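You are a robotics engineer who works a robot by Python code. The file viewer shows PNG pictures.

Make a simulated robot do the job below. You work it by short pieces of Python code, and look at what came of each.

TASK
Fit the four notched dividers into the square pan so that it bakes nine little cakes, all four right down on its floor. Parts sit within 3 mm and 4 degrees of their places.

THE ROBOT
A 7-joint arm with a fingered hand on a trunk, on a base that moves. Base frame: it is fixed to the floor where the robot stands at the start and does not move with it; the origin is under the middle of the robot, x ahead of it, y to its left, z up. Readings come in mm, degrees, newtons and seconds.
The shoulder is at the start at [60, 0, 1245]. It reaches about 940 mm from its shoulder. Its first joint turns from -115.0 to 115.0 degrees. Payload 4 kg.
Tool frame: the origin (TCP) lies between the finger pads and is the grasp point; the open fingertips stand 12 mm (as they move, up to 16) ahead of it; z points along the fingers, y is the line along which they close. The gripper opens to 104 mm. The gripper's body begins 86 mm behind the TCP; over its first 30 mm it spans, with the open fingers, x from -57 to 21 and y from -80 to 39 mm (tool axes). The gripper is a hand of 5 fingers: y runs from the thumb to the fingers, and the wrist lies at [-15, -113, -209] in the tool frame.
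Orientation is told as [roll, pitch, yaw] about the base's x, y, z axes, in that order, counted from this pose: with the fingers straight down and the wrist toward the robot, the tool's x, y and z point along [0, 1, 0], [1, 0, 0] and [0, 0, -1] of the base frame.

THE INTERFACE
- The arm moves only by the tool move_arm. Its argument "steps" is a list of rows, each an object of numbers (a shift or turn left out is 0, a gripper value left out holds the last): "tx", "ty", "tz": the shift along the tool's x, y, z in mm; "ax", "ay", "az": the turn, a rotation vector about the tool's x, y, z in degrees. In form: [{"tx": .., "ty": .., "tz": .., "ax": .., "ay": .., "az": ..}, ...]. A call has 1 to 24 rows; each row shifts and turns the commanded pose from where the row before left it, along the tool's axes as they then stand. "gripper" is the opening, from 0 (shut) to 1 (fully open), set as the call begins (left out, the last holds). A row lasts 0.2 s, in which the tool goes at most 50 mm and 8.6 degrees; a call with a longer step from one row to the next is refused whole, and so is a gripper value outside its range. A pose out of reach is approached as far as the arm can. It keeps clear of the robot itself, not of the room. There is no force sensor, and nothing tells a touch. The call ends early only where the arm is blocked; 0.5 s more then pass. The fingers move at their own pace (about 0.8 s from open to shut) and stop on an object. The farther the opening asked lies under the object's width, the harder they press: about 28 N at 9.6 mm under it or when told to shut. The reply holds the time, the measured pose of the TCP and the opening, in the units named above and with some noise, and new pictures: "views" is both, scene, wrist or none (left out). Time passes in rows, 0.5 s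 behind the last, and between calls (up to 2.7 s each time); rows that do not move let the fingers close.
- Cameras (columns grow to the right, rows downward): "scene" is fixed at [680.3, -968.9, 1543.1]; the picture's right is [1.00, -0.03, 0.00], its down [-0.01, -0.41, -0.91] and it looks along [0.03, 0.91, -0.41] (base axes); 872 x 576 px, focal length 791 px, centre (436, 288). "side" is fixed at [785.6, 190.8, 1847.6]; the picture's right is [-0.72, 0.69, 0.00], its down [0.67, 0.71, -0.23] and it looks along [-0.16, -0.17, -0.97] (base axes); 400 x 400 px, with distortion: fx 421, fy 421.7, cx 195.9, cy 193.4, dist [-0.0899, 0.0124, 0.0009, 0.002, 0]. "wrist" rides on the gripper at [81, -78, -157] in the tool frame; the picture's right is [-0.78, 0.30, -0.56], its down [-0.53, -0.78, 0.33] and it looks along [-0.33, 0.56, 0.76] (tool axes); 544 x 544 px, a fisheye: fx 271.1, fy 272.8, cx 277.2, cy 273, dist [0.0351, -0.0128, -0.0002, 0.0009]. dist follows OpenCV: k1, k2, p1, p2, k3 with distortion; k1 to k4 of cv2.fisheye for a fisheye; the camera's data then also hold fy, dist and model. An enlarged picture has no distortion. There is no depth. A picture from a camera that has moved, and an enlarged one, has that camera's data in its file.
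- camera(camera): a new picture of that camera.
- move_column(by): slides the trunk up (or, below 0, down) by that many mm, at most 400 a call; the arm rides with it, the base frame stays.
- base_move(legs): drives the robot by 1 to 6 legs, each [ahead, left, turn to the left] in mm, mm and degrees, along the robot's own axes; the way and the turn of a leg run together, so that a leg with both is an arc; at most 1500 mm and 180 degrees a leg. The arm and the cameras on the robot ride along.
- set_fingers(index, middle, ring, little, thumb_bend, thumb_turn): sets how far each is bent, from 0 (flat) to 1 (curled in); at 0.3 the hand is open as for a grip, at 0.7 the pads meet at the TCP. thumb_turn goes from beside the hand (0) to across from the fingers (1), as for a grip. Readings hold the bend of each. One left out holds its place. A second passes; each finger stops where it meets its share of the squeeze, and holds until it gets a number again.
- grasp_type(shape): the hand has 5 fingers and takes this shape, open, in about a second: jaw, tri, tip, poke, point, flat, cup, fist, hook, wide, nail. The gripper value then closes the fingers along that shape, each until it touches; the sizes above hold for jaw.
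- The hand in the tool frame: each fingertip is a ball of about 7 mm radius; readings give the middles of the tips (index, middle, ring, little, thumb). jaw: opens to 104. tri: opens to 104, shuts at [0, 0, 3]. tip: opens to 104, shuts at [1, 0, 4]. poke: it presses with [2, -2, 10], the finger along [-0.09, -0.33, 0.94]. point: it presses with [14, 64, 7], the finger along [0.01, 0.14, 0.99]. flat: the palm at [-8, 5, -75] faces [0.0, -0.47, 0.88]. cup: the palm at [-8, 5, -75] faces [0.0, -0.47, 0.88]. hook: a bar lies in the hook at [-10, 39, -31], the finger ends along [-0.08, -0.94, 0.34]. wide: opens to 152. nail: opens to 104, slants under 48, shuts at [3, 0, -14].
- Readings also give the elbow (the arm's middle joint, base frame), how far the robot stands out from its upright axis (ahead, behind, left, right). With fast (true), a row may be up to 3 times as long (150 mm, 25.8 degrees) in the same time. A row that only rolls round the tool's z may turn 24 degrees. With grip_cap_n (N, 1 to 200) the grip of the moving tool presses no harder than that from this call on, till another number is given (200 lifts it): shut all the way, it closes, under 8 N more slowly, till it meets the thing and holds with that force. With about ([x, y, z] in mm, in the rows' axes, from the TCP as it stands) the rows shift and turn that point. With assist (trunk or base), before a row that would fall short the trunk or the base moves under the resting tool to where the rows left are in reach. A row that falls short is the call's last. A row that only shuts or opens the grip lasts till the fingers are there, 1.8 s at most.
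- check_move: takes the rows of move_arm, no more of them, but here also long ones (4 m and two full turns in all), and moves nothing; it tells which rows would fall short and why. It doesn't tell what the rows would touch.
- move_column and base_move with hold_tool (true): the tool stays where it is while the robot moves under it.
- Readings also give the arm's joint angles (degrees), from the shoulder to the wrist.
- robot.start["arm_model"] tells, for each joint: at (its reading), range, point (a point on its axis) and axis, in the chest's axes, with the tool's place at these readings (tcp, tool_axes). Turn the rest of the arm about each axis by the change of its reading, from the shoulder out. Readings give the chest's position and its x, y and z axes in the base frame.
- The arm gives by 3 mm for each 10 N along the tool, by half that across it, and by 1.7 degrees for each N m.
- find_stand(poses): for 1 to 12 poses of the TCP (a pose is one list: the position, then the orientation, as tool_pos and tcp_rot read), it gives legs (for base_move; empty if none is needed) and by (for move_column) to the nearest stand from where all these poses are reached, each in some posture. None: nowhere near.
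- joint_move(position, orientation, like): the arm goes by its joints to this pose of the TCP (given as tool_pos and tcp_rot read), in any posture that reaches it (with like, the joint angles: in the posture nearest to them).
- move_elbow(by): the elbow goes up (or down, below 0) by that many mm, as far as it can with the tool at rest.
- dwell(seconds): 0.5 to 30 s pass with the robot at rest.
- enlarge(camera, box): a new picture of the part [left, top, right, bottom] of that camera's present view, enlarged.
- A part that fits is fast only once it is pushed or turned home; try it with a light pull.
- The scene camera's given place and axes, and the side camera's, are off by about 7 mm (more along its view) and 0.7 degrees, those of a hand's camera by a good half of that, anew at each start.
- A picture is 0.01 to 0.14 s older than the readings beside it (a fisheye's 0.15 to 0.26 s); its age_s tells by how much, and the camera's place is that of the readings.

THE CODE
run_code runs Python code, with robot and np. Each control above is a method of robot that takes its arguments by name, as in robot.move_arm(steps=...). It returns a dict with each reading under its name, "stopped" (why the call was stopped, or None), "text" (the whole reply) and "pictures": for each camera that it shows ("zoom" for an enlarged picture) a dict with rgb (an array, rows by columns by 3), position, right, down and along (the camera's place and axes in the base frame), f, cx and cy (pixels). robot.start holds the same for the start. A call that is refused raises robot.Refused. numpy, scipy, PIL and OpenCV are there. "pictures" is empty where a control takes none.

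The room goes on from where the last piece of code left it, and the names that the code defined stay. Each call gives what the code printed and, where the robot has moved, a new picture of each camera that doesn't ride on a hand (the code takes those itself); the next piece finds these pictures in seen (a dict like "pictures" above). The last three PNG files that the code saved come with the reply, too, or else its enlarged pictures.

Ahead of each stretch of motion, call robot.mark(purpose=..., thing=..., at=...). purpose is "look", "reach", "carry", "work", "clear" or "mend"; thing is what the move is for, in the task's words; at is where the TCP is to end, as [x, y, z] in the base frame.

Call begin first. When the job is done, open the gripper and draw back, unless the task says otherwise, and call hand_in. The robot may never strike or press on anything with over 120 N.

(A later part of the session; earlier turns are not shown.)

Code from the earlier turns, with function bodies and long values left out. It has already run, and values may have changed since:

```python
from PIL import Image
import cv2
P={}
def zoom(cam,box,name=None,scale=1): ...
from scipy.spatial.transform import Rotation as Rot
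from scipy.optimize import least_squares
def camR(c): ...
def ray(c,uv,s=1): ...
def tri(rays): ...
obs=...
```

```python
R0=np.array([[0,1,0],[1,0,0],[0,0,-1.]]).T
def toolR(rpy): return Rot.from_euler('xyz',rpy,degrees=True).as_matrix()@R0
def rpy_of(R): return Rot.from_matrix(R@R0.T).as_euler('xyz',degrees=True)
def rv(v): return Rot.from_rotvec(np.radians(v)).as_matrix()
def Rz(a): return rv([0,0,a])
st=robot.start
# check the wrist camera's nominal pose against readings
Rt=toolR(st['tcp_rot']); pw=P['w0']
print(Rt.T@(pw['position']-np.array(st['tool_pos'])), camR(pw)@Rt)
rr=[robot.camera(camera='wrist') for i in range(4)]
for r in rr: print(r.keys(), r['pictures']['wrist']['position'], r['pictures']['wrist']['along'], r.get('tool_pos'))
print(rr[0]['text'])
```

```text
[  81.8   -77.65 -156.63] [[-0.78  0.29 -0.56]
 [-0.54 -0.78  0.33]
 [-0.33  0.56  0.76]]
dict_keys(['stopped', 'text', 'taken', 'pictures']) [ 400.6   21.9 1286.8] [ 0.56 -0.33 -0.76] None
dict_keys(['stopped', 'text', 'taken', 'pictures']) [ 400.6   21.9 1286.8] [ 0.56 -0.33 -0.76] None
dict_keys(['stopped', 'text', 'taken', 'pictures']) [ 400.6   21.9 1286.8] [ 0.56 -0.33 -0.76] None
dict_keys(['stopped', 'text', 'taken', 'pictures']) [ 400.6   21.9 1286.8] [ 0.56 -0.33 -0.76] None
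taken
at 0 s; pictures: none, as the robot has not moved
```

```python
for n in P: P[n]['cam']={'s':'scene','d':'side','w':'wrist'}[n[0]]; P[n]['pose']=0
POSES={0:(np.array(st['tool_pos']),toolR(st['tcp_rot']))}
TIPS={0:np.array(st['fingertips'])}
par={}; prior={}
def addp(k,v,s=None):
    par[k]=np.atleast_1d(np.array(v,float))
    if s is not None: prior[k]=(par[k].copy(),np.broadcast_to(np.array(s,float),par[k].shape).copy())
addp('scene',np.zeros(6),[5,5,9,.5,.5,.5]); addp('side',np.zeros(6),[5,5,9,.5,.5,.5]); addp('wrist',np.zeros(6),[2.5,2.5,4,.3,.3,.3])
addp('pan',[731,227,24,950]); addp('panS',113); addp('panH',60)
for i in range(4): addp('d%d'%(i+1),[773+45.7*i,-38+20*i,23.7]); addp('lean%d'%(i+1),0,0.5)
addp('dz',963); addp('L',222); addp('H',58); addp('g',37); addp('m',5); addp('c',3,0.3)
addp('pose0',np.zeros(6),[.6,.6,.6,.12,.12,.12])
def cam_true(c,p):
    e=p[c['cam']]; R=camR(c); o=np.array(c['position'],float)+R.T@e[:3]; R=rv(e[3:]).T@R
    if c['cam']=='wrist':
        t,Rt=POSES[c['pose']]; d=p['pose%d'%c['pose']]
        dR=rv(d[3:]); o=t+d[:3]+dR@(o-t); R=R@dR.T
    return o,R
def proj(c,X,p=None):
    p=par if p is None else p
    o,R=cam_true(c,p); Y=(np.atleast_2d(X)-o)@R.T
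    return np.stack([c['f']*Y[:,0]/Y[:,2]+c['cx'],c['f']*Y[:,1]/Y[:,2]+c['cy']],1)
def tool_true(k,p):
    t,Rt=POSES[k]; d=p['pose%d'%k]; return t+d[:3],rv(d[3:])@Rt
def panpt(p,a,b,z=0):
    q=p['pan']; return np.array([q[0],q[1],q[3]])+Rz(q[2])@np.array([a,b,z])
def divpt(p,i,s,z=0,n=0):
    q=p['d%d'%i]; H=p['H'][0]
    return np.array([q[0],q[1],p['dz'][0]])+Rz(q[2])@np.array([n+np.radians(p['lean%d'%i][0])*z,s,z])
OBS=[]
def ob(n,uv,s,fn,sig=1.0): OBS.append((n,(np.array(uv,float)+.5)/s-.5,fn,sig))
sc={'s':1,'d':2.5,'w':2}
cor={'A':(-1,-1),'B':(-1,1),'C':(1,1),'D':(1,-1)}
for k,o in obs.items():
    for n,uv,s in o:
        if k in cor: ob(n,uv,s,lambda p,k=k:panpt(p,cor[k][0]*p['panS'][0],cor[k][1]*p['panS'][0]),{'s':4,'d':1.5,'w':1.5}[n[0]])
        else: ob(n,uv,s,lambda p,k=k:divpt(p,int(k[1]),(1 if k[2]=='+' else -1)*(p['L'][0]/2-p['c'][0])),{'s':1.5,'d':.8,'w':1}[n[0]])
def notch(n,i,pts):
    for j,uv in enumerate(pts):
        if uv is None: continue
        sg,sm=[(1,1),(1,-1),(-1,1),(-1,-1)][j]
        ob(n,uv,sc[n[0]],lambda p,i=i,sg=sg,sm=sm:divpt(p,i,sg*p['g'][0]+sm*p['m'][0]),{'s':1.5,'d':.8,'w':1}[n[0]])
notch('s4',2,[(442,241),(462,261),(607,392),(630,412)]); notch('s5',4,[(280,183),(302,202),(458,323),(483,343)])
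notch('d_rack',2,[(665,450),(636,437),(432,352),(405,340)]); notch('d_rack',4,[(521,774),(492,761),(281,673),(253,661)])
notch('w_rack',2,[(502,537),(533,550),(725,637),(752,651)]); notch('w_rack',4,[(502,282),(532,298),(710,396),(736,409)])
for i,(a,b) in enumerate([((299,279),(287,510)),((480,225),(462,454)),((654,175),(632,400)),((820,125),(796,348))]):
    ob('s3',a,1,lambda p,i=i:divpt(p,i+1,-p['L'][0]/2,-p['c'][0]),1.5)
    ob('s3',b,1,lambda p,i=i:divpt(p,i+1,-p['L'][0]/2,-p['H'][0]),2.5)
ob('s6',(596,492),1,lambda p:panpt(p,-p['panS'][0],-p['panS'][0],-p['panH'][0]),4)
def tip(k,j): return lambda p:(lambda t,R:t+R@TIPS[k][j])(*tool_true(k,p))
ob('s_hand',(177,465),1,tip(0,4),4); ob('s_hand',(692,450),1,tip(0,3),4); ob('s_hand',(719,506),1,tip(0,2),4)
ob('w_f',(243,555),2,tip(0,0),5); ob('w_f',(398,681),2,tip(0,1),4); ob('w_f',(584,768),2,tip(0,2),4); ob('w_f',(897,820),2,tip(0,3),6); ob('w_t',(445,680),2,tip(0,4),7)
ob('d_hand',(372,893),2.5,tip(0,0),2.5); ob('d_hand',(772,492),2.5,tip(0,4),2.5); ob('d_hand',(192,660),2.5,tip(0,3),3)
for j in range(4): addp('scr%d'%j,[0,-30,-130])
def scr(k,j): return lambda p:(lambda t,R:t+R@p['scr%d'%j])(*tool_true(k,p))
for j,uv in enumerate([(625,74),(504,229),(607,322),(731,171)]): ob('d_hand',uv,2.5,scr(0,j),.5)
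for j,uv in enumerate([(496,353),(598,406),(614,377)]): ob('s_h2',uv,1,scr(0,j),1)
prior['scr3']=(np.array([0,-30,-130.]),np.array([100,100,100.]))
EXTRA=[]
def solve(keys=None,verbose=True):
    keys=keys or list(par)
    x0=np.concatenate([par[k] for k in keys])
    def un(x):
        p=dict(par);i=0
        for k in keys: p[k]=x[i:i+len(par[k])];i+=len(par[k])
        return p
    def res(x):
        p=un(x); r=[(proj(P[n],fn(p),p)[0]-uv)/sig for n,uv,fn,sig in OBS]
        r+=[f(p) for f in EXTRA]
        r+=[(p[k]-prior[k][0])/prior[k][1] for k in keys if k in prior]
        return np.concatenate(r)
    s=least_squares(res,x0,loss='soft_l1',f_scale=2,x_scale='jac',max_nfev=60)
    par.update(un(s.x))
    C=np.linalg.pinv(s.jac.T@s.jac); sd=un(np.sqrt(np.diag(C)))
    if verbose:
        print('rms',np.sqrt(np.mean(s.fun**2)))
        for k in keys: print(k,par[k],'+-',sd[k])
    return s
s=solve()
for n,uv,fn,sig in OBS:
    e=proj(P[n],fn(par))[0]-uv
    if np.abs(e).max()>1.8*sig: print(n,uv,e)
```

```text
rms 0.49605024995595265
scene [-2.4  -1.5  -1.89  0.19 -0.71  0.1 ] +- [3.15 1.64 4.99 0.09 0.18 0.11]
side [-4.49  1.13 -1.19 -0.03 -0.21 -0.02] +- [3.38 3.66 3.78 0.25 0.23 0.19]
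wrist [-0.07  2.53  5.8   0.02  0.25 -0.04] +- [0.69 0.77 1.12 0.17 0.16 0.17]
pan [725.07 223.81  24.09 954.05] +- [1.82 1.97 0.23 1.56]
panS [112.49] +- [0.63]
panH [61.97] +- [1.39]
d1 [769.03 -39.86  24.09] +- [1.56 1.28 0.21]
lean1 [0.04] +- [0.39]
d2 [814.47 -19.73  24.09] +- [1.77 1.38 0.21]
lean2 [0.18] +- [0.4]
d3 [859.78   0.64  24.13] +- [2.01 1.52 0.21]
lean3 [0.17] +- [0.41]
d4 [905.08  20.74  24.14] +- [2.23 1.64 0.21]
lean4 [0.15] +- [0.41]
dz [969.71] +- [1.31]
L [221.07] +- [1.07]
H [68.53] +- [0.54]
g [37.29] +- [0.21]
m [4.81] +- [0.12]
c [2.87] +- [0.14]
pose0 [-0.02  0.03 -0.02 -0.03 -0.06  0.  ] +- [0.6  0.6  0.6  0.11 0.11 0.11]
scr0 [ -24.69  -26.26 -130.19] +- [0.95 0.62 0.83]
scr1 [ -24.85    0.15 -114.66] +- [0.88 0.57 0.77]
scr2 [  -0.44    0.03 -114.89] +- [0.9  0.57 0.78]
scr3 [  -0.56  -27.09 -128.57] +- [34.34 46.58 81.57]
w_rack [457.25 365.25] [ 0.84 -2.12]
at 0 s; pictures: none, as the robot has not moved
```

```python
def backproj(n,uv,s,z):
    c=P[n]; o,R=cam_true(c,par); u=(np.array(uv)+.5)/s-.5
    d=R.T@np.array([(u[0]-c['cx'])/c['f'],(u[1]-c['cy'])/c['f'],1]); return o+d*(z-o[2])/d[2]
print('table corner',backproj('s6',(65,180),1,892),backproj('d_pan',(965,143),2.5,892),'edge',backproj('s6',(350,570),1,892), 'far',backproj('s2',(755,32),1,892))
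print('board corner',backproj('s3',(760,515),1,892))
am=st['arm_model']; q0=np.array(am['at']); AX=np.array(am['axis']); PT=np.array(am['point']); RG=np.array(am['range'])
def fk(q):
    R=np.eye(3); t=np.zeros(3); pts=[]
    for i in range(7):
        pts.append(R@PT[i]+t)
        Ri=rv(AX[i]/np.linalg.norm(AX[i])*(q[i]-q0[i])); t=t+R@(PT[i]-Ri@PT[i]); R=R@Ri
    return R@np.array(am['tcp'])+t, R@np.array(am['tool_axes']).T, pts
def ik(pos,R,base,qi):
    # base: x,y,heading,chest z
    Rb=Rz(base[2]); pl=Rb.T@(np.array(pos)-np.array([base[0],base[1],base[3]])); Rl=Rb.T@R
    def r(q):
        p,Rr,_=fk(q); return np.concatenate([p-pl,5*np.degrees(Rot.from_matrix(Rr@Rl.T).as_rotvec()),0.02*(q-qi)])
    s=least_squares(r,np.clip(qi,RG[:,0]+1,RG[:,1]-1),bounds=(RG[:,0],RG[:,1])); return s.x,np.linalg.norm(s.fun[:6])
g=37.3
picks=[list(divpt(par,i,0,-11))+[0,0,24.1] for i in (1,2,3,4)]
same=[list(panpt(par,a,0,-3))+[0,0,24.1] for a in (-g,g)]
for name,yaw in (('+90',114.1),('-90',-65.9)):
    cr=[list(panpt(par,0,b,-3))+[0,0,yaw] for b in (-g,g)]
    ps=picks+same+cr+[p[:2]+[p[2]+90]+p[3:] for p in (picks[0],picks[3],cr[0],cr[1])]
    print(name,robot.find_stand(poses=[[float(x) for x in p] for p in ps])['text'])
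```

```text
table corner [513.66 248.79 892.  ] [514.21 252.3  892.  ] edge [606.12  40.73 892.  ] far [893.92 419.52 892.  ]
board corner [ 929.14 -134.05  892.  ]
+90 legs: [[225.0, 0.0, 0.0]]
by: 0.0
-90 legs: [[225.0, 0.0, 0.0]]
by: 0.0
at 0 s; pictures: scene, side
```

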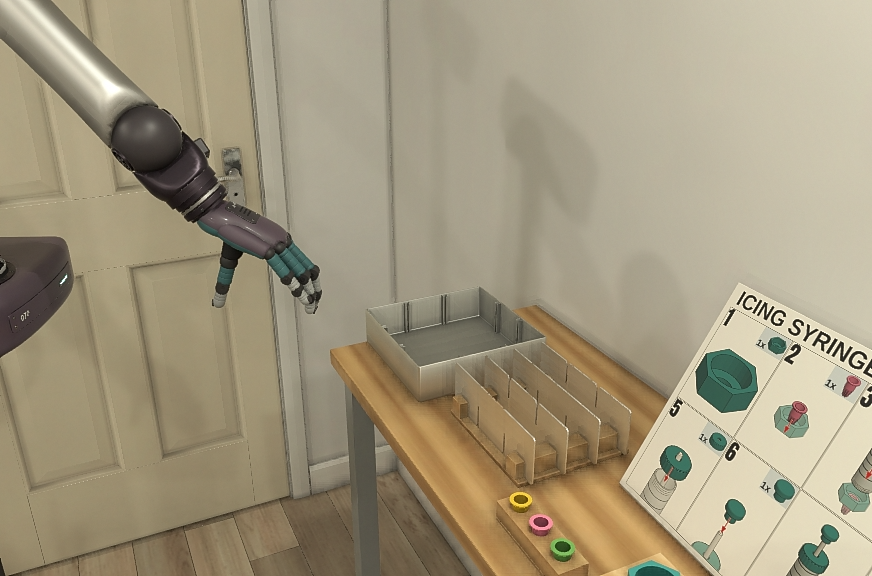

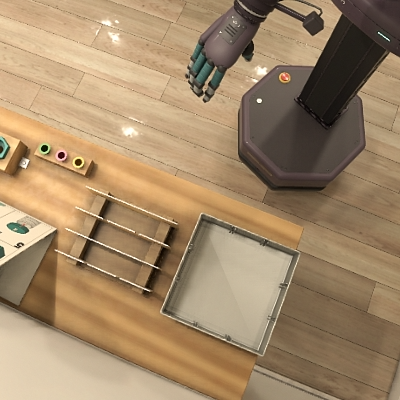

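```python
def path_ik(base,way,qi):
    out=[];q=qi
    for a,b in zip(way[:-1],way[1:]):
        for t in np.linspace(0,1,7)[1:]:
            p=np.array(a)*(1-t)+np.array(b)*t
            q,e=ik(p[:3],toolR(p[3:]),base,q)
        out.append((q.copy(),e,Rz(base[2])@fk(q)[2][3]+[base[0],base[1],base[3]]))
    return out
for base in ([235,0,0,1245],[250,-20,0,1245],[250,-20,0,1150],[260,-50,0,1245]):
  for yaw in (114.1,-65.9):
    print(base,yaw)
    way=[[478+base[0],-60+base[1],base[3]-115,0,0,0],picks[3],picks[0],list(panpt(par,0,g,-3))+[0,0,yaw],list(panpt(par,0,-g,-3))+[0,0,yaw]]
    for q,e,el in path_ik(base,way,q0): print('   ',q.round(0),round(e,1),el.round(0))
```

```text
[235, 0, 0, 1245] 114.1
    [ 14.  58.  15.  84.  43.  11. -74.] 0.0 [ 581.  -73. 1432.]
    [ 46.  55.  39. 111.  34.  -4. -87.] 0.0 [ 491. -207. 1448.]
    [   6.   64.   37.   87.    6.   42. -104.] 0.0 [ 605.  -33. 1401.]
    [  13.   64.   36.   84.    5.   49. -110.] 0.0 [ 601.  -71. 1397.]
[235, 0, 0, 1245] -65.9
    [ 14.  58.  15.  84.  43.  11. -74.] 0.0 [ 581.  -73. 1432.]
    [ 46.  55.  39. 111.  34.  -4. -87.] 0.0 [ 491. -207. 1448.]
    [-10.  73.  55.  86.  95. -91. -24.] 0.0 [ 623.   60. 1346.]
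    [ -1.  71.  53.  91.  92. -87. -28.] 0.0 [ 624.    6. 1361.]
[250, -20, 0, 1245] 114.1
    [ 14.  57.  17.  88.  43.   7. -74.] 0.0 [ 592.  -92. 1438.]
    [ 46.  55.  41. 114.  31.  -8. -83.] 0.0 [ 505. -227. 1448.]
    [   5.   64.   38.   88.    4.   40. -101.] 0.0 [ 621.  -46. 1401.]
    [  12.   64.   38.   86.    3.   46. -107.] 0.0 [ 617.  -87. 1398.]
[250, -20, 0, 1245] -65.9
    [ 14.  57.  17.  88.  43.   7. -74.] 0.0 [ 592.  -92. 1438.]
    [ 46.  55.  41. 114.  31.  -8. -83.] 0.0 [ 505. -227. 1448.]
    [-13.  74.  56.  85.  96. -93. -23.] 0.0 [ 636.   56. 1341.]
    [ -4.  71.  54.  91.  93. -88. -26.] 0.0 [ 640.    1. 1357.]
[250, -20, 0, 1150] 114.1
    [  6.  44.   6.  89.  42.  18. -64.] 0.0 [ 549.  -46. 1404.]
    [ 39.  33.  31. 116.  48.   8. -86.] 0.0 [ 459. -141. 1443.]
    [   2.   49.   35.   90.   15.   49. -102.] 0.0 [ 574.  -32. 1378.]
    [  10.   50.   34.   88.   14.   55. -108.] 0.0 [ 574.  -66. 1374.]
[250, -20, 0, 1150] -65.9
    [  6.  44.   6.  89.  42.  18. -64.] 0.0 [ 549.  -46. 1404.]
    [ 39.  33.  31. 116.  48.   8. -86.] 0.0 [ 459. -141. 1443.]
    [-22.  53.  40.  87. 118. -85. -32.] 0.0 [ 567.   82. 1363.]
    [-13.  49.  38.  93. 116. -79. -37.] 0.0 [ 566.   39. 1379.]
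[260, -50, 0, 1245] 114.1
    [ 11.  56.  18.  90.  43.   4. -72.] 0.0 [ 602. -108. 1443.]
    [ 43.  54.  41. 117.  28. -12. -77.] 0.0 [ 525. -244. 1451.]
    [  2.  64.  40.  88.   3.  38. -97.] 0.0 [ 634.  -59. 1396.]
    [  10.   65.   39.   87.    2.   44. -103.] 0.0 [ 630. -104. 1395.]
[260, -50, 0, 1245] -65.9
    [ 11.  56.  18.  90.  43.   4. -72.] 0.0 [ 602. -108. 1443.]
    [ 43.  54.  41. 117.  28. -12. -77.] 0.0 [ 525. -244. 1451.]
    [-18.  75.  55.  81.  98. -93. -22.] 0.0 [ 639.   54. 1338.]
    [ -9.  72.  53.  88.  96. -89. -25.] 0.0 [ 647.   -1. 1355.]
at 0 s; pictures: none, as the robot has not moved
```

```python
robot.mark(purpose='reach',thing='first divider with its notches up',at=[float(x) for x in divpt(par,4,0,-11)])
r=robot.base_move(legs=[[245,0,0]])
print(r['text'])
r=robot.grasp_type(shape='tri')
print(r['text'])
last=r
```

```text
clock: 2.2
tool_pos: [722.3, -59.5, 1129.0]
tcp_rot: [-0.1, 0.3, -0.1]
width: 103.6
shape: jaw
bend: [0.3, 0.3, 0.3, 0.3, 0.3, 0.97]
fingertips: [[6.6, 57.4, 2.2], [-11.0, 59.1, 5.1], [-27.3, 59.0, 0.4], [-43.1, 57.7, -18.7], [0.1, -58.6, 2.4]]
joint angles: [12.4, 10.8, -1.6, 124.5, 45.1, 12.1, -55.6]
elbow: [369.8, -14.7, 1586.0]
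trunk travel left (down, up): [-825.0, 165.0]
robot x, y, heading: [245.7, 3.1, -0.2]
stands out: [553.0, 276.0, 276.0, 276.0]
chest position: [246.4, 0.2, 1245.1]
chest axes: [[1.0, -0.0017, -0.0012], [0.0017, 1.0, -0.0004], [0.0012, 0.0004, 1.0]]
clock: 3.1
tool_pos: [721.9, -59.5, 1129.3]
tcp_rot: [-0.1, 0.2, -0.1]
width: 102.3
shape: tri
bend: [0.31, 0.3, 0.93, 0.93, 0.3, 0.97]
fingertips: [[7.9, 57.8, 3.1], [-9.0, 59.4, 4.0], [-24.8, -7.3, -52.2], [-37.6, -9.2, -56.3], [-0.7, -59.8, 2.6]]
joint angles: [12.4, 10.7, -1.6, 124.6, 45.2, 12.1, -55.6]
elbow: [367.5, -15.7, 1591.2]
trunk travel left (down, up): [-825.0, 165.0]
robot x, y, heading: [245.9, 3.1, -0.2]
stands out: [553.0, 276.0, 276.0, 276.0]
chest position: [246.2, 0.2, 1245.1]
chest axes: [[1.0, -0.0017, -0.0009], [0.0017, 1.0, -0.0004], [0.0009, 0.0004, 1.0]]
at 3 s; pictures: scene, side
```

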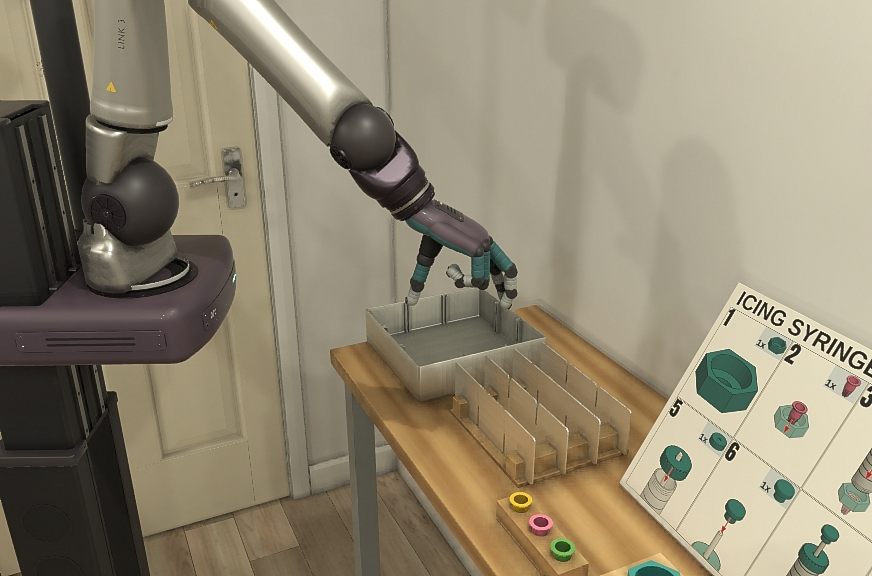

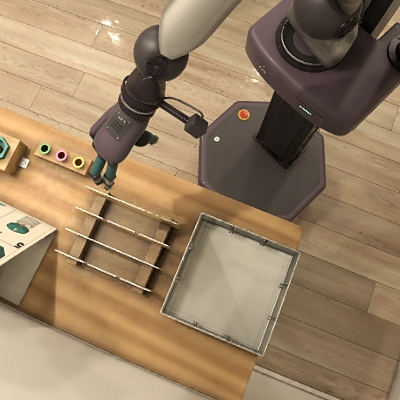

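```python
cur=[0]
def newpose(r):
    k=max(POSES)+1; cur[0]=k
    POSES[k]=(np.array(r['tool_pos']),toolR(r['tcp_rot'])); TIPS[k]=np.array(r['fingertips'])
    addp('pose%d'%k,np.zeros(6),[.6,.6,.6,.1,.1,.1]); return k
FULL={c:dict(st['pictures'][c],cam=c,pose=0) for c in('scene','side')}
def fullpix(cam,X):
    if cam=='wrist':
        c=dict(robot.camera(camera='wrist')['pictures']['wrist'],cam='wrist',pose=cur[0])
    else: c=FULL[cam]
    o,R=cam_true(c,par); Y=(np.atleast_2d(X)-o)@R.T
    K=np.array([[c['f'],0,c['cx']],[0,c.get('fy',c['f']),c['cy']],[0,0,1]])
    if cam=='wrist': return cv2.fisheye.projectPoints(Y[None].astype(float),np.zeros(3),np.zeros(3),K,np.array(c['dist']))[0][0]
    return cv2.projectPoints(Y.astype(float),np.zeros(3),np.zeros(3),K,np.array(c.get('dist',np.zeros(5))))[0][:,0]
SC={'scene':1,'side':2.5,'wrist':2}
def zat(cam,X,name,half=None,save=True):
    uv=fullpix(cam,X); c=(uv.min(0)+uv.max(0))/2
    W,H={'scene':(872,576),'side':(400,400),'wrist':(544,544)}[cam]
    hh=half or H/12; hw=hh*W/H
    k=max(1,((uv.max(0)-uv.min(0))/2*1.1/np.array([hw,hh])).max()); hw*=k; hh*=k
    c=np.clip(c,[hw,hh],[W-hw,H-hh])
    z=robot.enlarge(camera=cam,box=[int(round(v)) for v in(c[0]-hw,c[1]-hh,c[0]+hw,c[1]+hh)])['pictures']['zoom']
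    z['cam']=cam; z['pose']=cur[0]; P[name]=z
    if save: show(name)
    return z
def show(name,pts=None,segs=None,s=None,crop=None,out=None):
    c=P[name]; s=s or SC[c['cam']]
    im=cv2.resize(c['rgb'],None,fx=s,fy=s,interpolation=cv2.INTER_CUBIC)
    f=lambda uv:tuple(int(round(x*16)) for x in ((np.array(uv)+.5)*s-.5))
    if segs is not None:
        for a,b in segs:
            u=proj(c,[a,b]); cv2.line(im,f(u[0]),f(u[1]),(255,0,0),1,cv2.LINE_AA,4)
    if pts is not None:
        for u in proj(c,pts): cv2.circle(im,f(u),48,(255,0,255),1,cv2.LINE_AA,4)
    if crop: im=im[crop[1]:crop[3],crop[0]:crop[2]]
    Image.fromarray(im).save((out or name)+'.png')
k=newpose(last)
S=[scr(k,j)(par) for j in range(4)]; T=[tip(k,j)(par) for j in range(5)]
zat('side',S,'d1h'); zat('scene',S+T,'s1h'); zat('wrist',[divpt(par,1,110),divpt(par,4,110),divpt(par,4,-110),divpt(par,1,-110)],'w1r')
for n in('d1h','s1h'): print((proj(P[n],S+T)+.5)*SC[P[n]['cam']]-.5)
print((proj(P['w1r'],[divpt(par,i,s*107.7) for s in(1,-1) for i in (1,2,3,4)])+.5)*2-.5)
```

```text
[[ 501.83  309.61]
 [ 338.19  530.93]
 [ 491.32  689.09]
 [ 665.05  469.75]
 [ 358.9  1387.52]
 [ 259.98 1300.25]
 [ 502.63  693.41]
 [ 435.28  593.54]
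 [1030.53  705.83]]
[[329.75  53.1 ]
 [444.1  116.7 ]
 [438.8   82.68]
 [324.14  28.27]
 [663.39 519.75]
 [676.34 551.25]
 [410.18 367.12]
 [404.29 371.63]
 [193.59 536.94]]
[[ 139.05  800.96]
 [ 187.34  577.72]
 [ 228.33  381.41]
 [ 265.87  207.86]
 [1039.54  896.81]
 [1032.75  733.47]
 [1025.81  584.07]
 [1020.13  447.77]]
at 3 s; pictures: d1h.png, s1h.png, w1r.png
```

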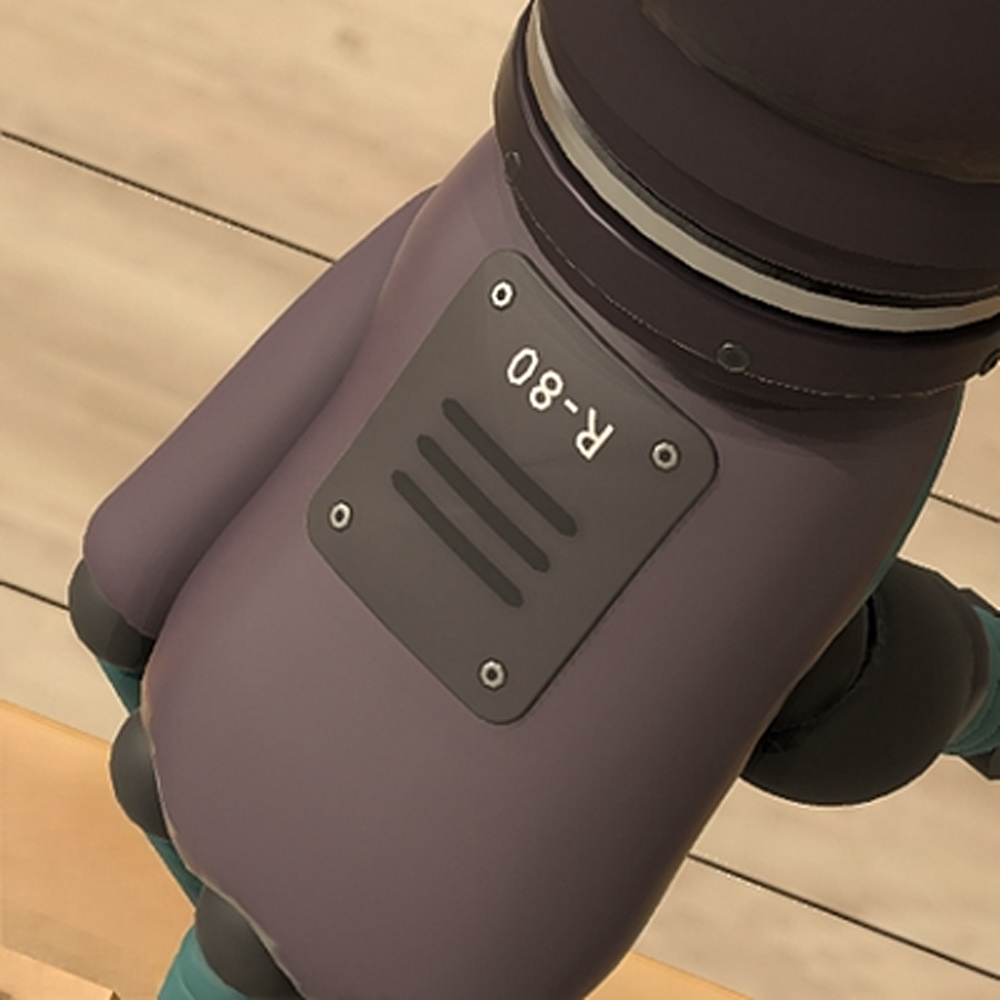

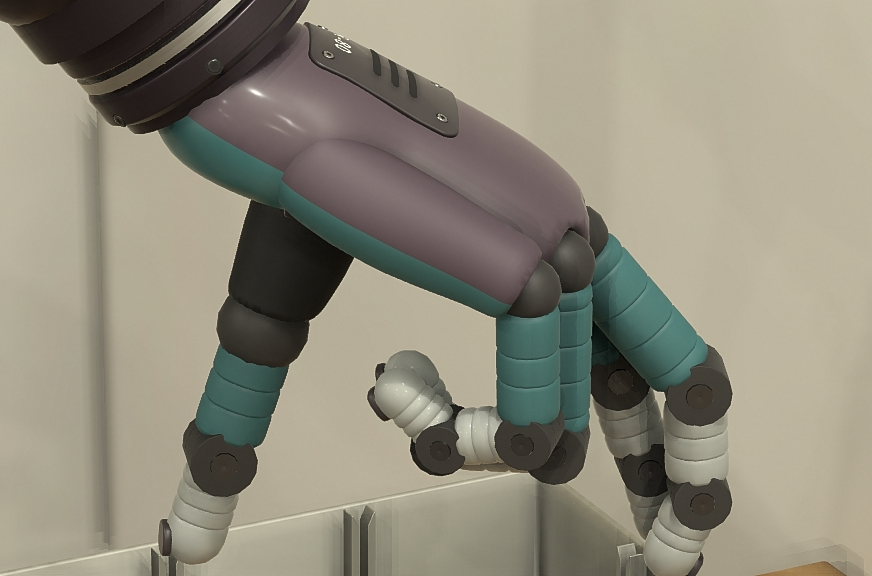

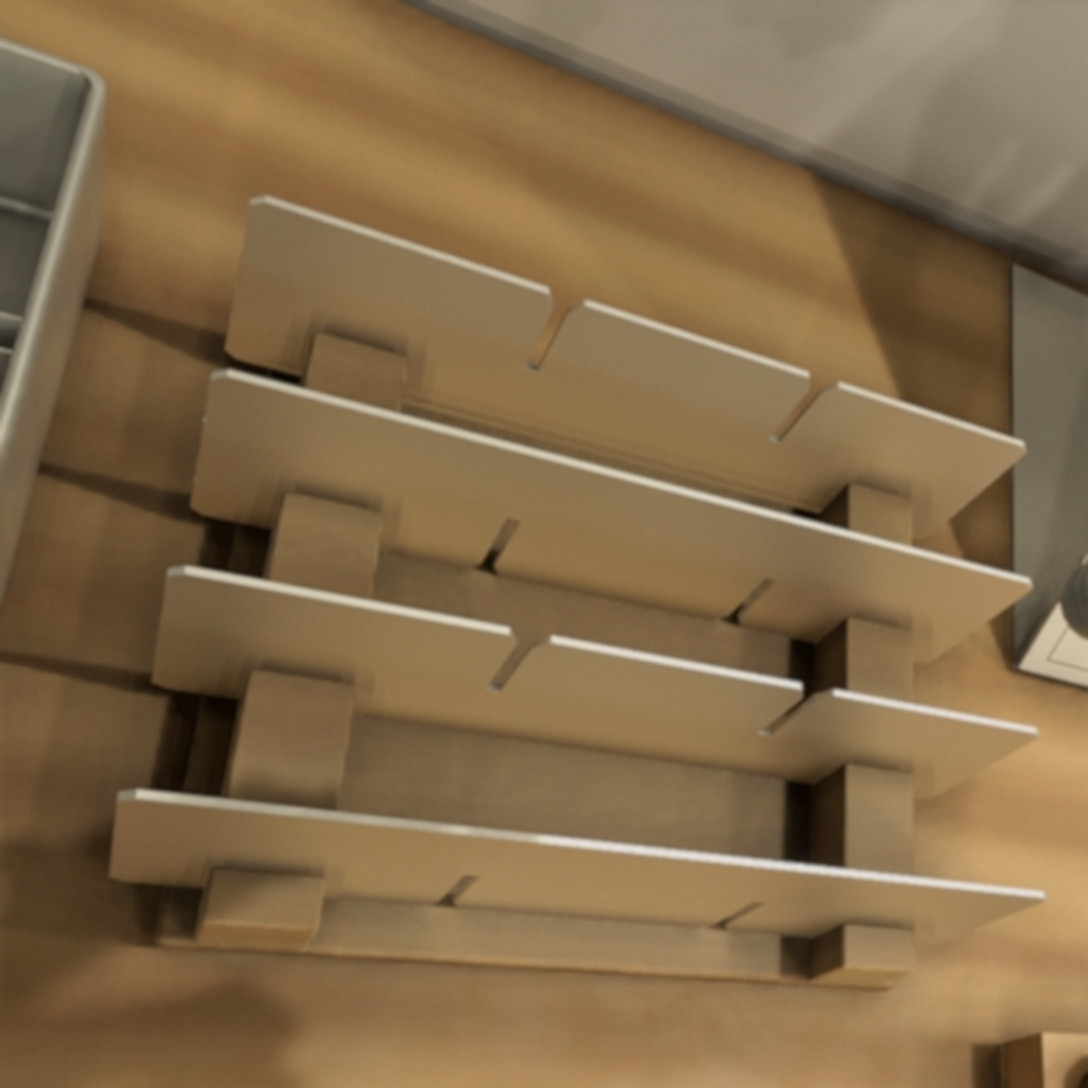

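```python
prior['pose0']=(np.zeros(6),np.array([2,2,.6,.12,.12,.2]))
for j,uv in enumerate([(501,294),(339,515),(492,674),(665,455)]): ob('d1h',uv,2.5,scr(1,j),.6)
for j,uv in enumerate([(328,55),(442,118),(437,85)]): ob('s1h',uv,1,scr(1,j),1)
ob('s1h',(194,535),1,tip(1,4),3); ob('s1h',(673,550),1,tip(1,1),4); ob('s1h',(402,395),1,tip(1,3),30)
def ends(n,i,plus,minus,sig=1):
    for sg,uv in((1,plus),(-1,minus)):
        if uv is not None: ob(n,uv,SC[P[n]['cam']],lambda p,i=i,sg=sg:divpt(p,i,sg*(p['L'][0]/2-p['c'][0])),sig)
ends('w1r',1,(135,794),(1041,894)); ends('w1r',2,(185,569),(1034,730)); ends('w1r',3,(229,373),(1027,580)); ends('w1r',4,(267,200),(1020,442))
notch('w1r',2,[(510,630),(552,638),(800,684),(835,692)]); notch('w1r',4,[(547,289),(586,302),(807,374),(839,384)])
s=solve()
def outl(th=1.8):
    for n,uv,fn,sig in OBS:
        e=proj(P[n],fn(par))[0]-uv
        if np.abs(e).max()>th*sig: print(n,uv,e)
outl()
```

```text
rms 0.5087131221276987
scene [-2.64 -1.5  -4.88  0.2  -0.66  0.07] +- [2.92 1.52 3.88 0.08 0.17 0.1 ]
side [-4.04  4.87 -4.71  0.14 -0.22 -0.02] +- [2.4  2.72 2.99 0.18 0.16 0.17]
wrist [-0.04  2.95  6.2   0.09  0.21 -0.08] +- [0.64 0.72 0.91 0.15 0.14 0.15]
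pan [726.06 225.16  24.1  953.67] +- [1.23 1.57 0.22 1.28]
panS [112.81] +- [0.54]
panH [62.2] +- [1.39]
d1 [769.96 -39.25  24.1 ] +- [0.77 0.8  0.19]
lean1 [0.01] +- [0.39]
d2 [815.68 -19.08  24.06] +- [0.86 0.83 0.19]
lean2 [0.17] +- [0.4]
d3 [861.17   1.38  24.1 ] +- [1.01 0.93 0.19]
lean3 [0.16] +- [0.41]
d4 [906.66  21.61  24.13] +- [1.15 1.   0.19]
lean4 [0.16] +- [0.41]
dz [969.38] +- [0.99]
L [221.86] +- [0.88]
H [68.77] +- [0.5]
g [37.42] +- [0.17]
m [4.89] +- [0.1]
c [2.88] +- [0.14]
pose0 [-0.04  0.96 -0.04 -0.02 -0.15 -0.08] +- [1.03 0.9  0.46 0.09 0.09 0.11]
scr0 [ -25.16  -26.32 -130.58] +- [0.82 0.47 0.68]
scr1 [ -25.25    0.15 -115.05] +- [0.77 0.43 0.64]
scr2 [  -0.7     0.06 -115.13] +- [0.8  0.43 0.64]
scr3 [  -0.68  -27.06 -129.17] +- [0.89 0.54 1.01]
pose1 [-0.04 -0.09  0.    0.    0.07  0.03] +- [0.58 0.58 0.46 0.08 0.09 0.09]
w_rack [457.25 365.25] [ 1.2  -1.88]
at 3 s; pictures: none, as the robot has not moved
```

```python
from scipy.spatial.transform import Slerp
CMD=[np.array([722.1,-59.5,1129.2]),toolR([-0.1,0.2,-0.1])]
def rows_for(poses,start=None):
    p,R=start or CMD; rows=[]
    for q,Q in poses:
        t=R.T@(q-p); a=np.degrees(Rot.from_matrix(R.T@Q).as_rotvec())
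        rows.append(dict(zip(('tx','ty','tz','ax','ay','az'),[round(float(x),3) for x in (*t,*a)]))); p,R=q,Q
    return rows
def bez(C,t):
    C=[np.array(c,float) for c in C]
    while len(C)>1: C=[a*(1-t)+b*t for a,b in zip(C[:-1],C[1:])]
    return C[0]
def curve(ctrl,R1,n=None,vmax=36,amax=7.5,rot=(0,1),start=None,ease=0.6):
    p0,Ra=start or CMD
    ts=np.linspace(0,1,400); pts=np.array([bez([p0]+list(ctrl),t) for t in ts])
    sl=np.concatenate([[0],np.cumsum(np.linalg.norm(np.diff(pts,axis=0),axis=1))])+ts*1e-6
    dv=Rot.from_matrix(R1@Ra.T).as_rotvec()
    for N in ([n] if n else range(1,60)):
        u=np.linspace(0,1,N+1)[1:]; f=(1-ease)*u+ease*(0.5-0.5*np.cos(np.pi*u))
        out=[(np.array([np.interp(x*sl[-1],sl,pts[:,j]) for j in range(3)]),Rot.from_rotvec(dv*np.clip((x-rot[0])/(rot[1]-rot[0]),0,1)).as_matrix()@Ra) for x in f]
        rw=np.array([list(r.values()) for r in rows_for(out,(p0,Ra))])
        if np.linalg.norm(rw[:,:3],axis=1).max()<=vmax and np.linalg.norm(rw[:,3:],axis=1).max()<=amax: break
    return out
def go(poses,**kw):
    global last
    r=robot.move_arm(steps=rows_for(poses),**kw); last=r
    CMD[0],CMD[1]=poses[-1][0].copy(),poses[-1][1].copy()
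    newpose(r)
    print('stopped',r['stopped'],'| t',r['clock'],'pos',r['tool_pos'],'rot',r['tcp_rot'],'w',r['width'],'\n cmd',CMD[0],rpy_of(CMD[1]),'err',np.array(r['tool_pos'])-CMD[0],'\n tips',r['fingertips'],'\n q',r['joint angles'],'chest',r['chest position'])
    return r
YAW=24.1; RG0=toolR([0,0,YAW])
tgt=divpt(par,4,0,28)
ps=curve([tgt+[-60,-27,100],tgt+[0,0,60],tgt],RG0,rot=(0,.85))
print(len(ps),robot.check_move(steps=rows_for(ps))['text'])
robot.mark(purpose='reach',thing='first divider with its notches up',at=[float(x) for x in divpt(par,4,0,-11)])
r=go(ps,gripper=0.3)
```

```text
10 every row is in reach
fingertips at the last pose, as now bent (base frame): [[955.0, 52.0, 996.0], [963.0, 37.0, 995.0], [909.0, -5.0, 1051.0], [912.0, -17.0, 1056.0], [852.0, -3.0, 997.0]]
stopped None | t 6.5 pos [906.0, 20.4, 999.0] rot [0.0, -0.1, 24.0] w 27.9 
 cmd [906.74  21.64 997.38] [ 0.   0.  24.1] err [-0.74 -1.24  1.62] 
 tips [[9.1, 22.4, 3.9], [-9.2, 22.4, 4.3], [-25.0, -7.4, -54.8], [-36.1, -7.5, -62.2], [0.2, -23.0, 4.0]] 
 q [13.8, 50.9, 13.7, 88.1, 41.1, 12.6, -70.3] chest [247.3, 0.4, 1244.4]
at 7 s; pictures: scene, side
```

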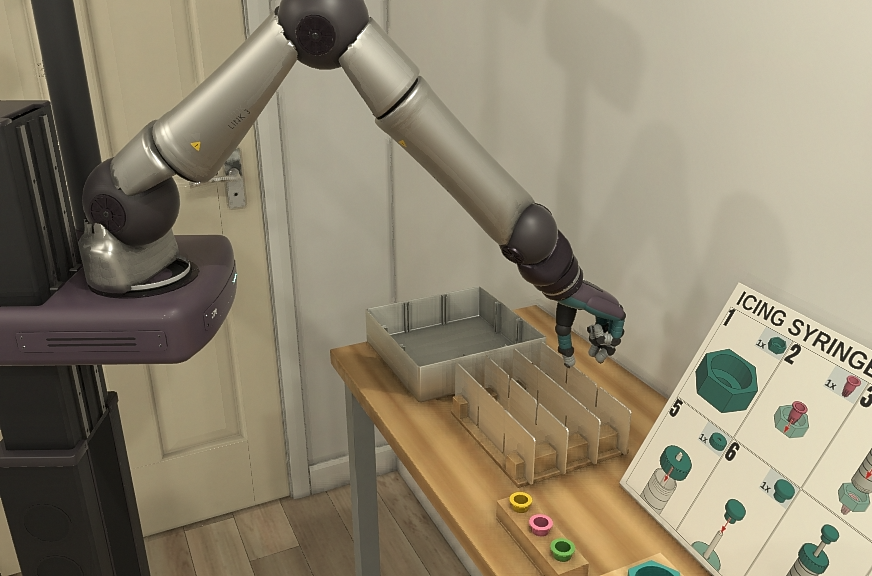

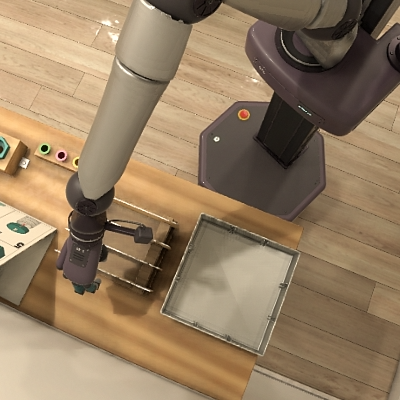

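```python
k=cur[0]
S=[scr(k,j)(par) for j in range(4)]; T=[tip(k,j)(par) for j in range(5)]
zat('side',S,'d2h'); zat('scene',S+T,'s2h'); zat('wrist',[divpt(par,4,110),divpt(par,4,-110),divpt(par,3,110),T[0],T[4]],'w2r')
for n in('d2h','s2h','w2r'): print((proj(P[n],S+T)+.5)*SC[P[n]['cam']]-.5)
print((proj(P['w2r'],[divpt(par,i,s*108) for s in(1,-1) for i in (1,2,3,4)])+.5)*2-.5)
```

```text
[[441.49 349.1 ]
 [380.07 566.43]
 [563.24 644.59]
 [632.33 423.47]
 [786.19 880.01]
 [667.81 828.48]
 [544.93 549.56]
 [452.76 511.09]
 [869.46 549.41]]
[[434.35  64.22]
 [527.98 107.29]
 [463.56  67.94]
 [368.05  31.79]
 [481.32 487.94]
 [526.27 522.36]
 [479.91 353.25]
 [510.8  344.1 ]
 [344.74 544.5 ]]
[[1584.93  570.12]
 [1386.08  410.61]
 [1292.38  317.  ]
 [1462.15  469.57]
 [ 806.06  401.06]
 [ 856.5   435.09]
 [1048.76  523.3 ]
 [1115.39  543.27]
 [ 776.48  573.04]]
[[-411.14 1195.18]
 [ -12.65  743.81]
 [ 225.33  471.14]
 [ 385.99  288.55]
 [ 918.02 1333.93]
 [ 961.19 1038.71]
 [ 992.28  819.83]
 [1016.59  651.85]]
at 7 s; pictures: d2h.png, s2h.png, w2r.png
```

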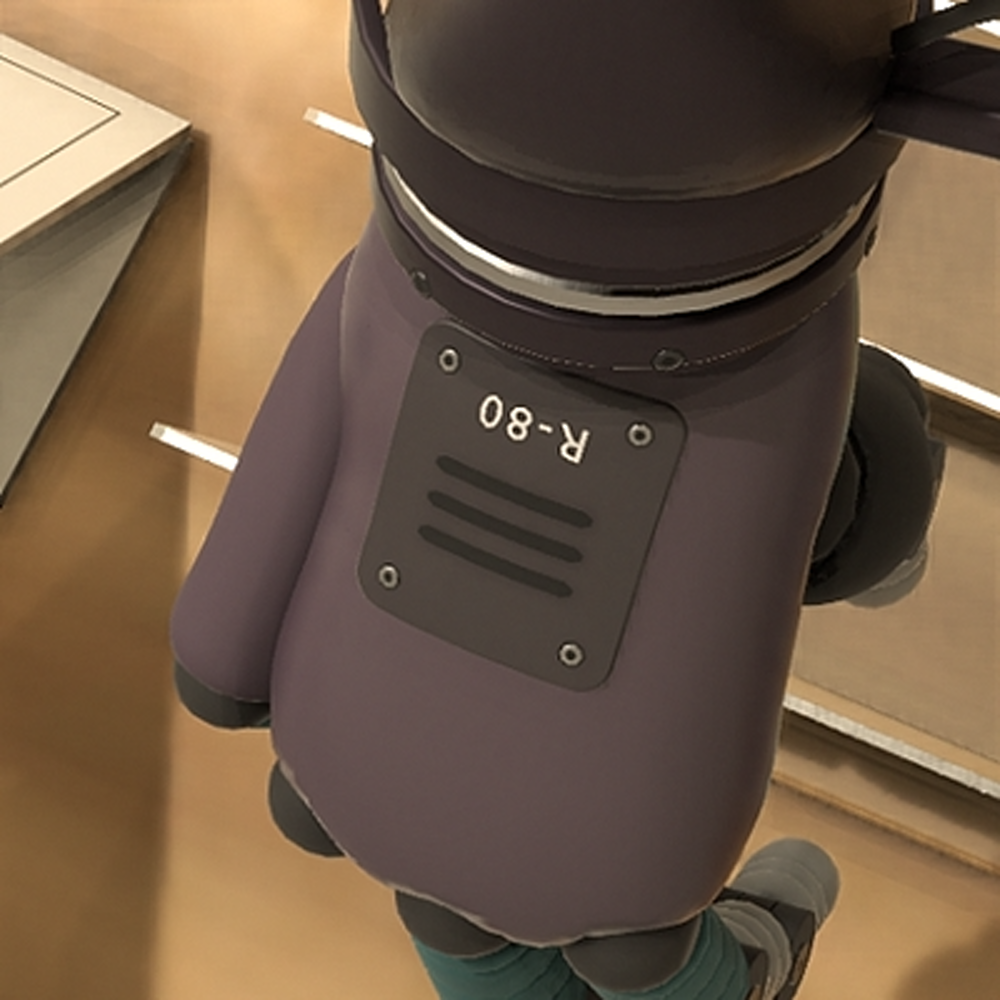

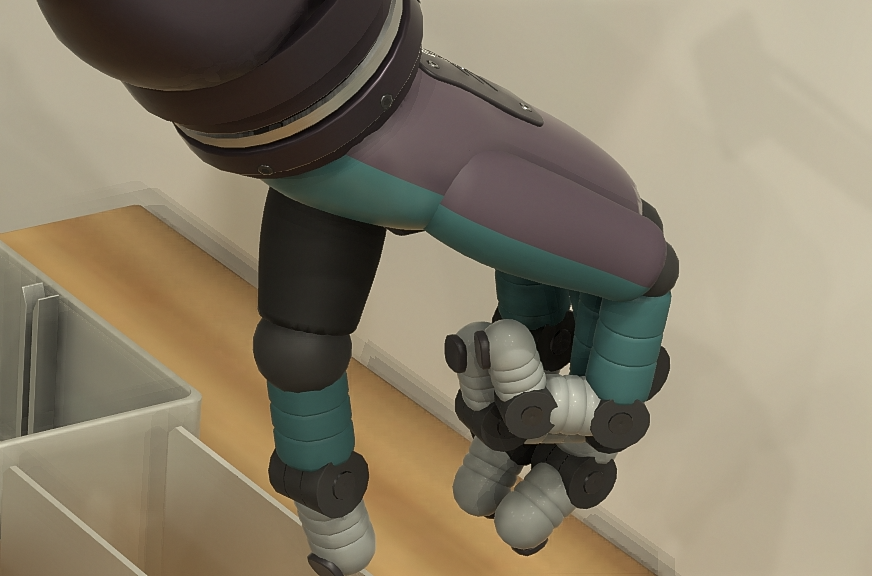

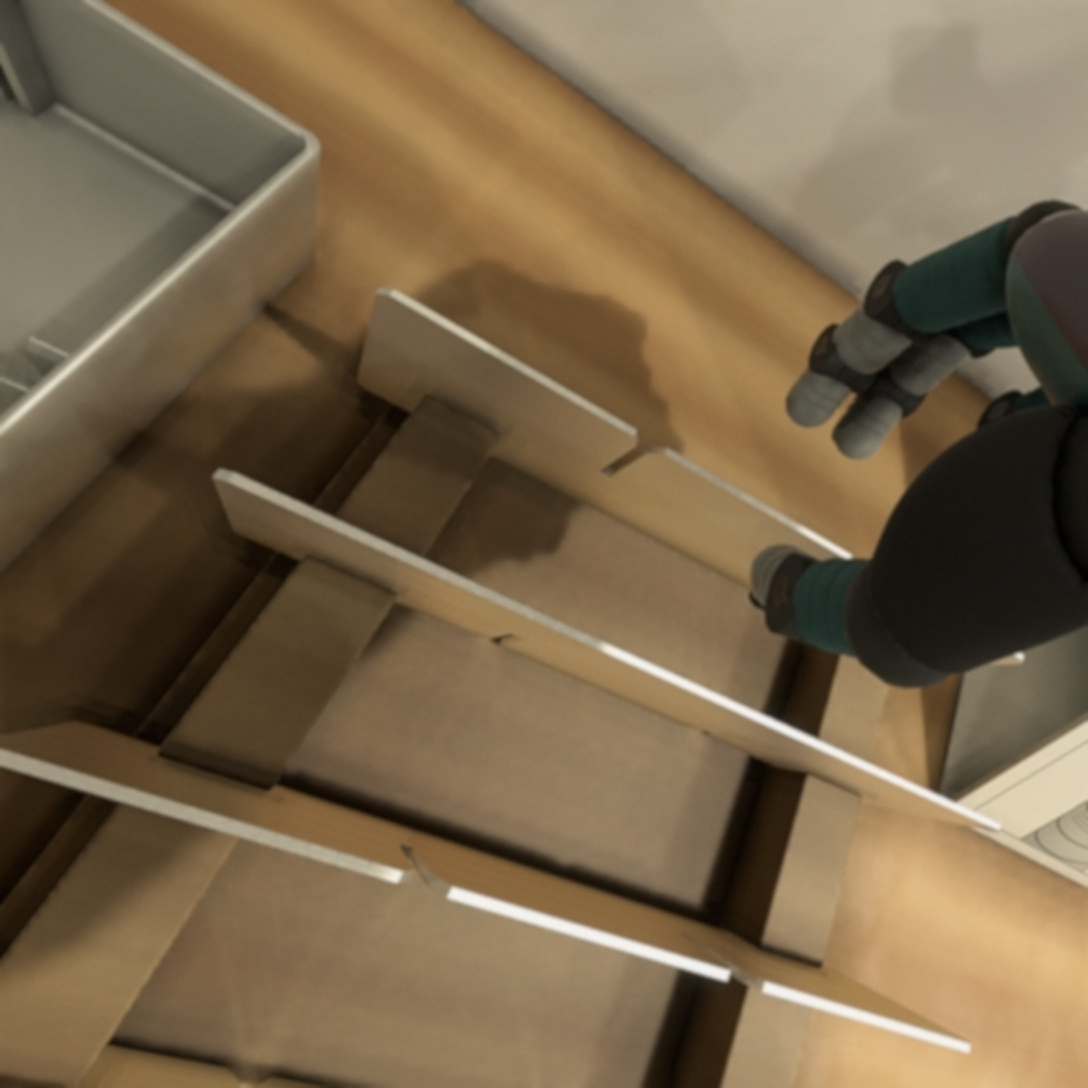

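```python
for j,uv in enumerate([(449,360),(388,576),(571,654),(640,435)]): ob('d2h',uv,2.5,scr(2,j),.6)
for j,uv in enumerate([(433,64),(526,106)]): ob('s2h',uv,1,scr(2,j),1.2)
ob('s2h',(343,543),1,tip(2,4),3); ob('s2h',(523,520),1,tip(2,1),3); ob('s2h',(481,489),1,tip(2,0),3)
ob('w2r',(808,405),2,tip(2,0),1.2); ob('w2r',(856,437),2,tip(2,1),1.2); ob('d2h',(792,882),2.5,tip(2,0),2)
ends('w2r',4,(389,292),(1019,656)); ends('w2r',3,(225,474),(996,826)); ends('w2r',2,None,(966,1046))
notch('w2r',4,[(634,432),(666,451),None,None]); notch('w2r',2,[(401,877),(449,892),(728,975),(763,987)])
ob('w2r',(316,141),2,lambda p:panpt(p,p['panS'][0],-p['panS'][0]),2)
s=solve(); outl()
```

```text
rms 0.5350851512021951
scene [-4.42 -1.81 -4.23  0.19 -0.54  0.1 ] +- [2.55 1.44 2.66 0.07 0.14 0.08]
side [-4.39  4.74 -3.81  0.14 -0.25  0.07] +- [1.87 2.19 1.95 0.15 0.13 0.14]
wrist [-0.71  2.73  6.99  0.08  0.37 -0.03] +- [0.49 0.52 0.58 0.12 0.12 0.13]
pan [727.   224.    24.02 954.18] +- [0.87 1.03 0.2  0.93]
panS [112.71] +- [0.39]
panH [62.02] +- [1.37]
d1 [770.24 -39.93  24.  ] +- [0.52 0.59 0.16]
lean1 [0.01] +- [0.39]
d2 [815.93 -19.95  23.96] +- [0.5  0.55 0.15]
lean2 [0.16] +- [0.4]
d3 [861.34   0.56  24.01] +- [0.54 0.58 0.16]
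lean3 [0.13] +- [0.4]
d4 [906.88  20.57  24.05] +- [0.59 0.6  0.16]
lean4 [0.16] +- [0.41]
dz [969.87] +- [0.58]
L [221.54] +- [0.61]
H [68.73] +- [0.44]
g [37.34] +- [0.13]
m [4.87] +- [0.09]
c [2.89] +- [0.14]
pose0 [ 0.22  1.01  0.05  0.03 -0.13 -0.11] +- [0.9  0.9  0.44 0.08 0.09 0.09]
scr0 [ -25.1   -26.07 -130.53] +- [0.5  0.36 0.47]
scr1 [ -25.21    0.33 -115.07] +- [0.47 0.34 0.44]
scr2 [  -0.73    0.27 -115.1 ] +- [0.49 0.34 0.46]
scr3 [  -0.55  -26.7  -129.37] +- [0.56 0.39 0.71]
pose1 [-0.14 -0.47  0.15  0.02  0.07  0.02] +- [0.47 0.51 0.38 0.07 0.08 0.08]
pose2 [ 0.09  0.36 -0.23 -0.05 -0.04  0.01] +- [0.51 0.53 0.48 0.09 0.09 0.08]
d_rack [294.9 345.3] [-1.49  0.47]
at 7 s; pictures: none, as the robot has not moved
```

```python
YAW=24.02; RG0=toolR([0,0,YAW])
BIAS=np.array([-0.6,-0.8,1.3])   # reached minus commanded
tg=divpt(par,4,0,-11)
robot.mark(purpose='reach',thing='first divider with its notches up',at=[float(x) for x in tg])
r=go(curve([tg-BIAS],RG0,vmax=16),gripper=0.2)
```

```text
stopped None | t 7.8 pos [907.4, 20.1, 960.4] rot [0.0, -0.1, 24.0] w 21.5 
 cmd [907.45  21.36 957.57] [ 0.    0.   24.02] err [-0.05 -1.26  2.83] 
 tips [[9.3, 18.0, 4.8], [-8.7, 18.3, 3.9], [-25.0, -7.4, -54.8], [-36.3, -7.5, -61.8], [-0.4, -18.7, 2.7]] 
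 q [16.8, 56.7, 18.0, 86.8, 40.4, 8.3, -73.6] chest [247.4, 0.3, 1244.4]
at 8 s; pictures: scene, side
```

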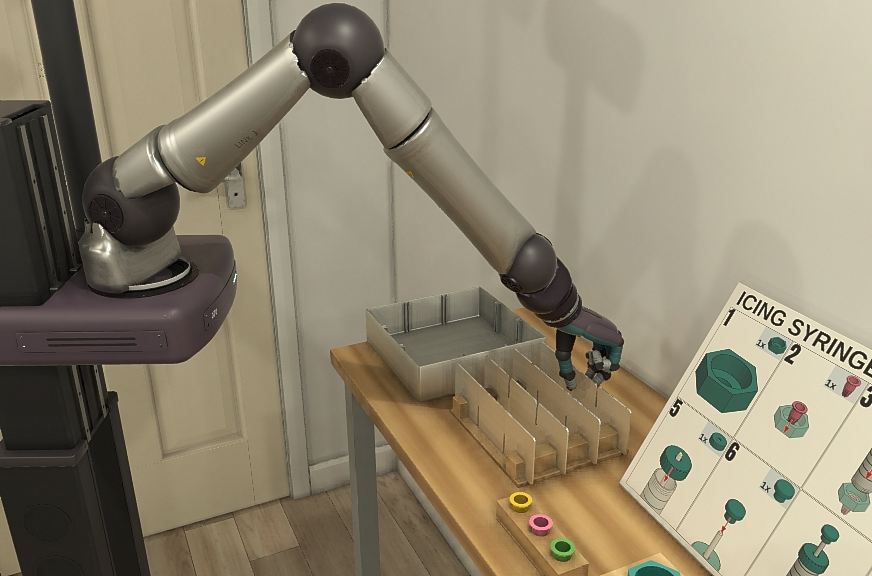

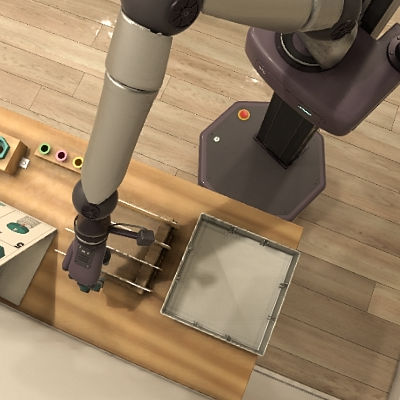

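```python
r=go([(CMD[0],CMD[1])],gripper=0.0)
k=cur[0]
T=[tip(k,j)(par) for j in range(5)]
zat('scene',T+[divpt(par,4,0,-30)],'s4h'); zat('wrist',[divpt(par,4,110),divpt(par,4,-110),divpt(par,4,110,-68),T[0],T[4]],'w4r')
print(r['text'])
```

```text
stopped None | t 9.3 pos [907.6, 20.4, 959.4] rot [0.0, -0.1, 24.0] w 0.0 
 cmd [907.45  21.36 957.57] [ 0.    0.   24.02] err [ 0.15 -0.96  1.83] 
 tips [[7.4, 3.6, 4.2], [-8.0, 4.3, 3.4], [-25.1, -7.5, -57.8], [-35.9, -8.2, -63.7], [0.4, -5.3, 2.1]] 
 q [16.9, 56.7, 18.1, 86.8, 40.4, 8.2, -73.7] chest [247.6, 0.3, 1244.4]
clock: 9.3
tool_pos: [907.6, 20.4, 959.4]
tcp_rot: [0.0, -0.1, 24.0]
width: 0.0
shape: tri
bend: [0.71, 0.71, 0.97, 0.98, 0.7, 1.0]
fingertips: [[7.4, 3.6, 4.2], [-8.0, 4.3, 3.4], [-25.1, -7.5, -57.8], [-35.9, -8.2, -63.7], [0.4, -5.3, 2.1]]
joint angles: [16.9, 56.7, 18.1, 86.8, 40.4, 8.2, -73.7]
elbow: [585.0, -83.8, 1437.8]
joints allow a turn about the tool's z of: [30.0, -110.0]
trunk travel left (down, up): [-825.0, 165.0]
robot x, y, heading: [245.8, 3.1, -0.2]
stands out: [712.0, 276.0, 276.0, 276.0]
chest position: [247.6, 0.3, 1244.4]
chest axes: [[1.0, -0.0017, -0.0022], [0.0017, 1.0, -0.0004], [0.0022, 0.0004, 1.0]]
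at 9 s; pictures: scene, side, s4h.png, w4r.png
```

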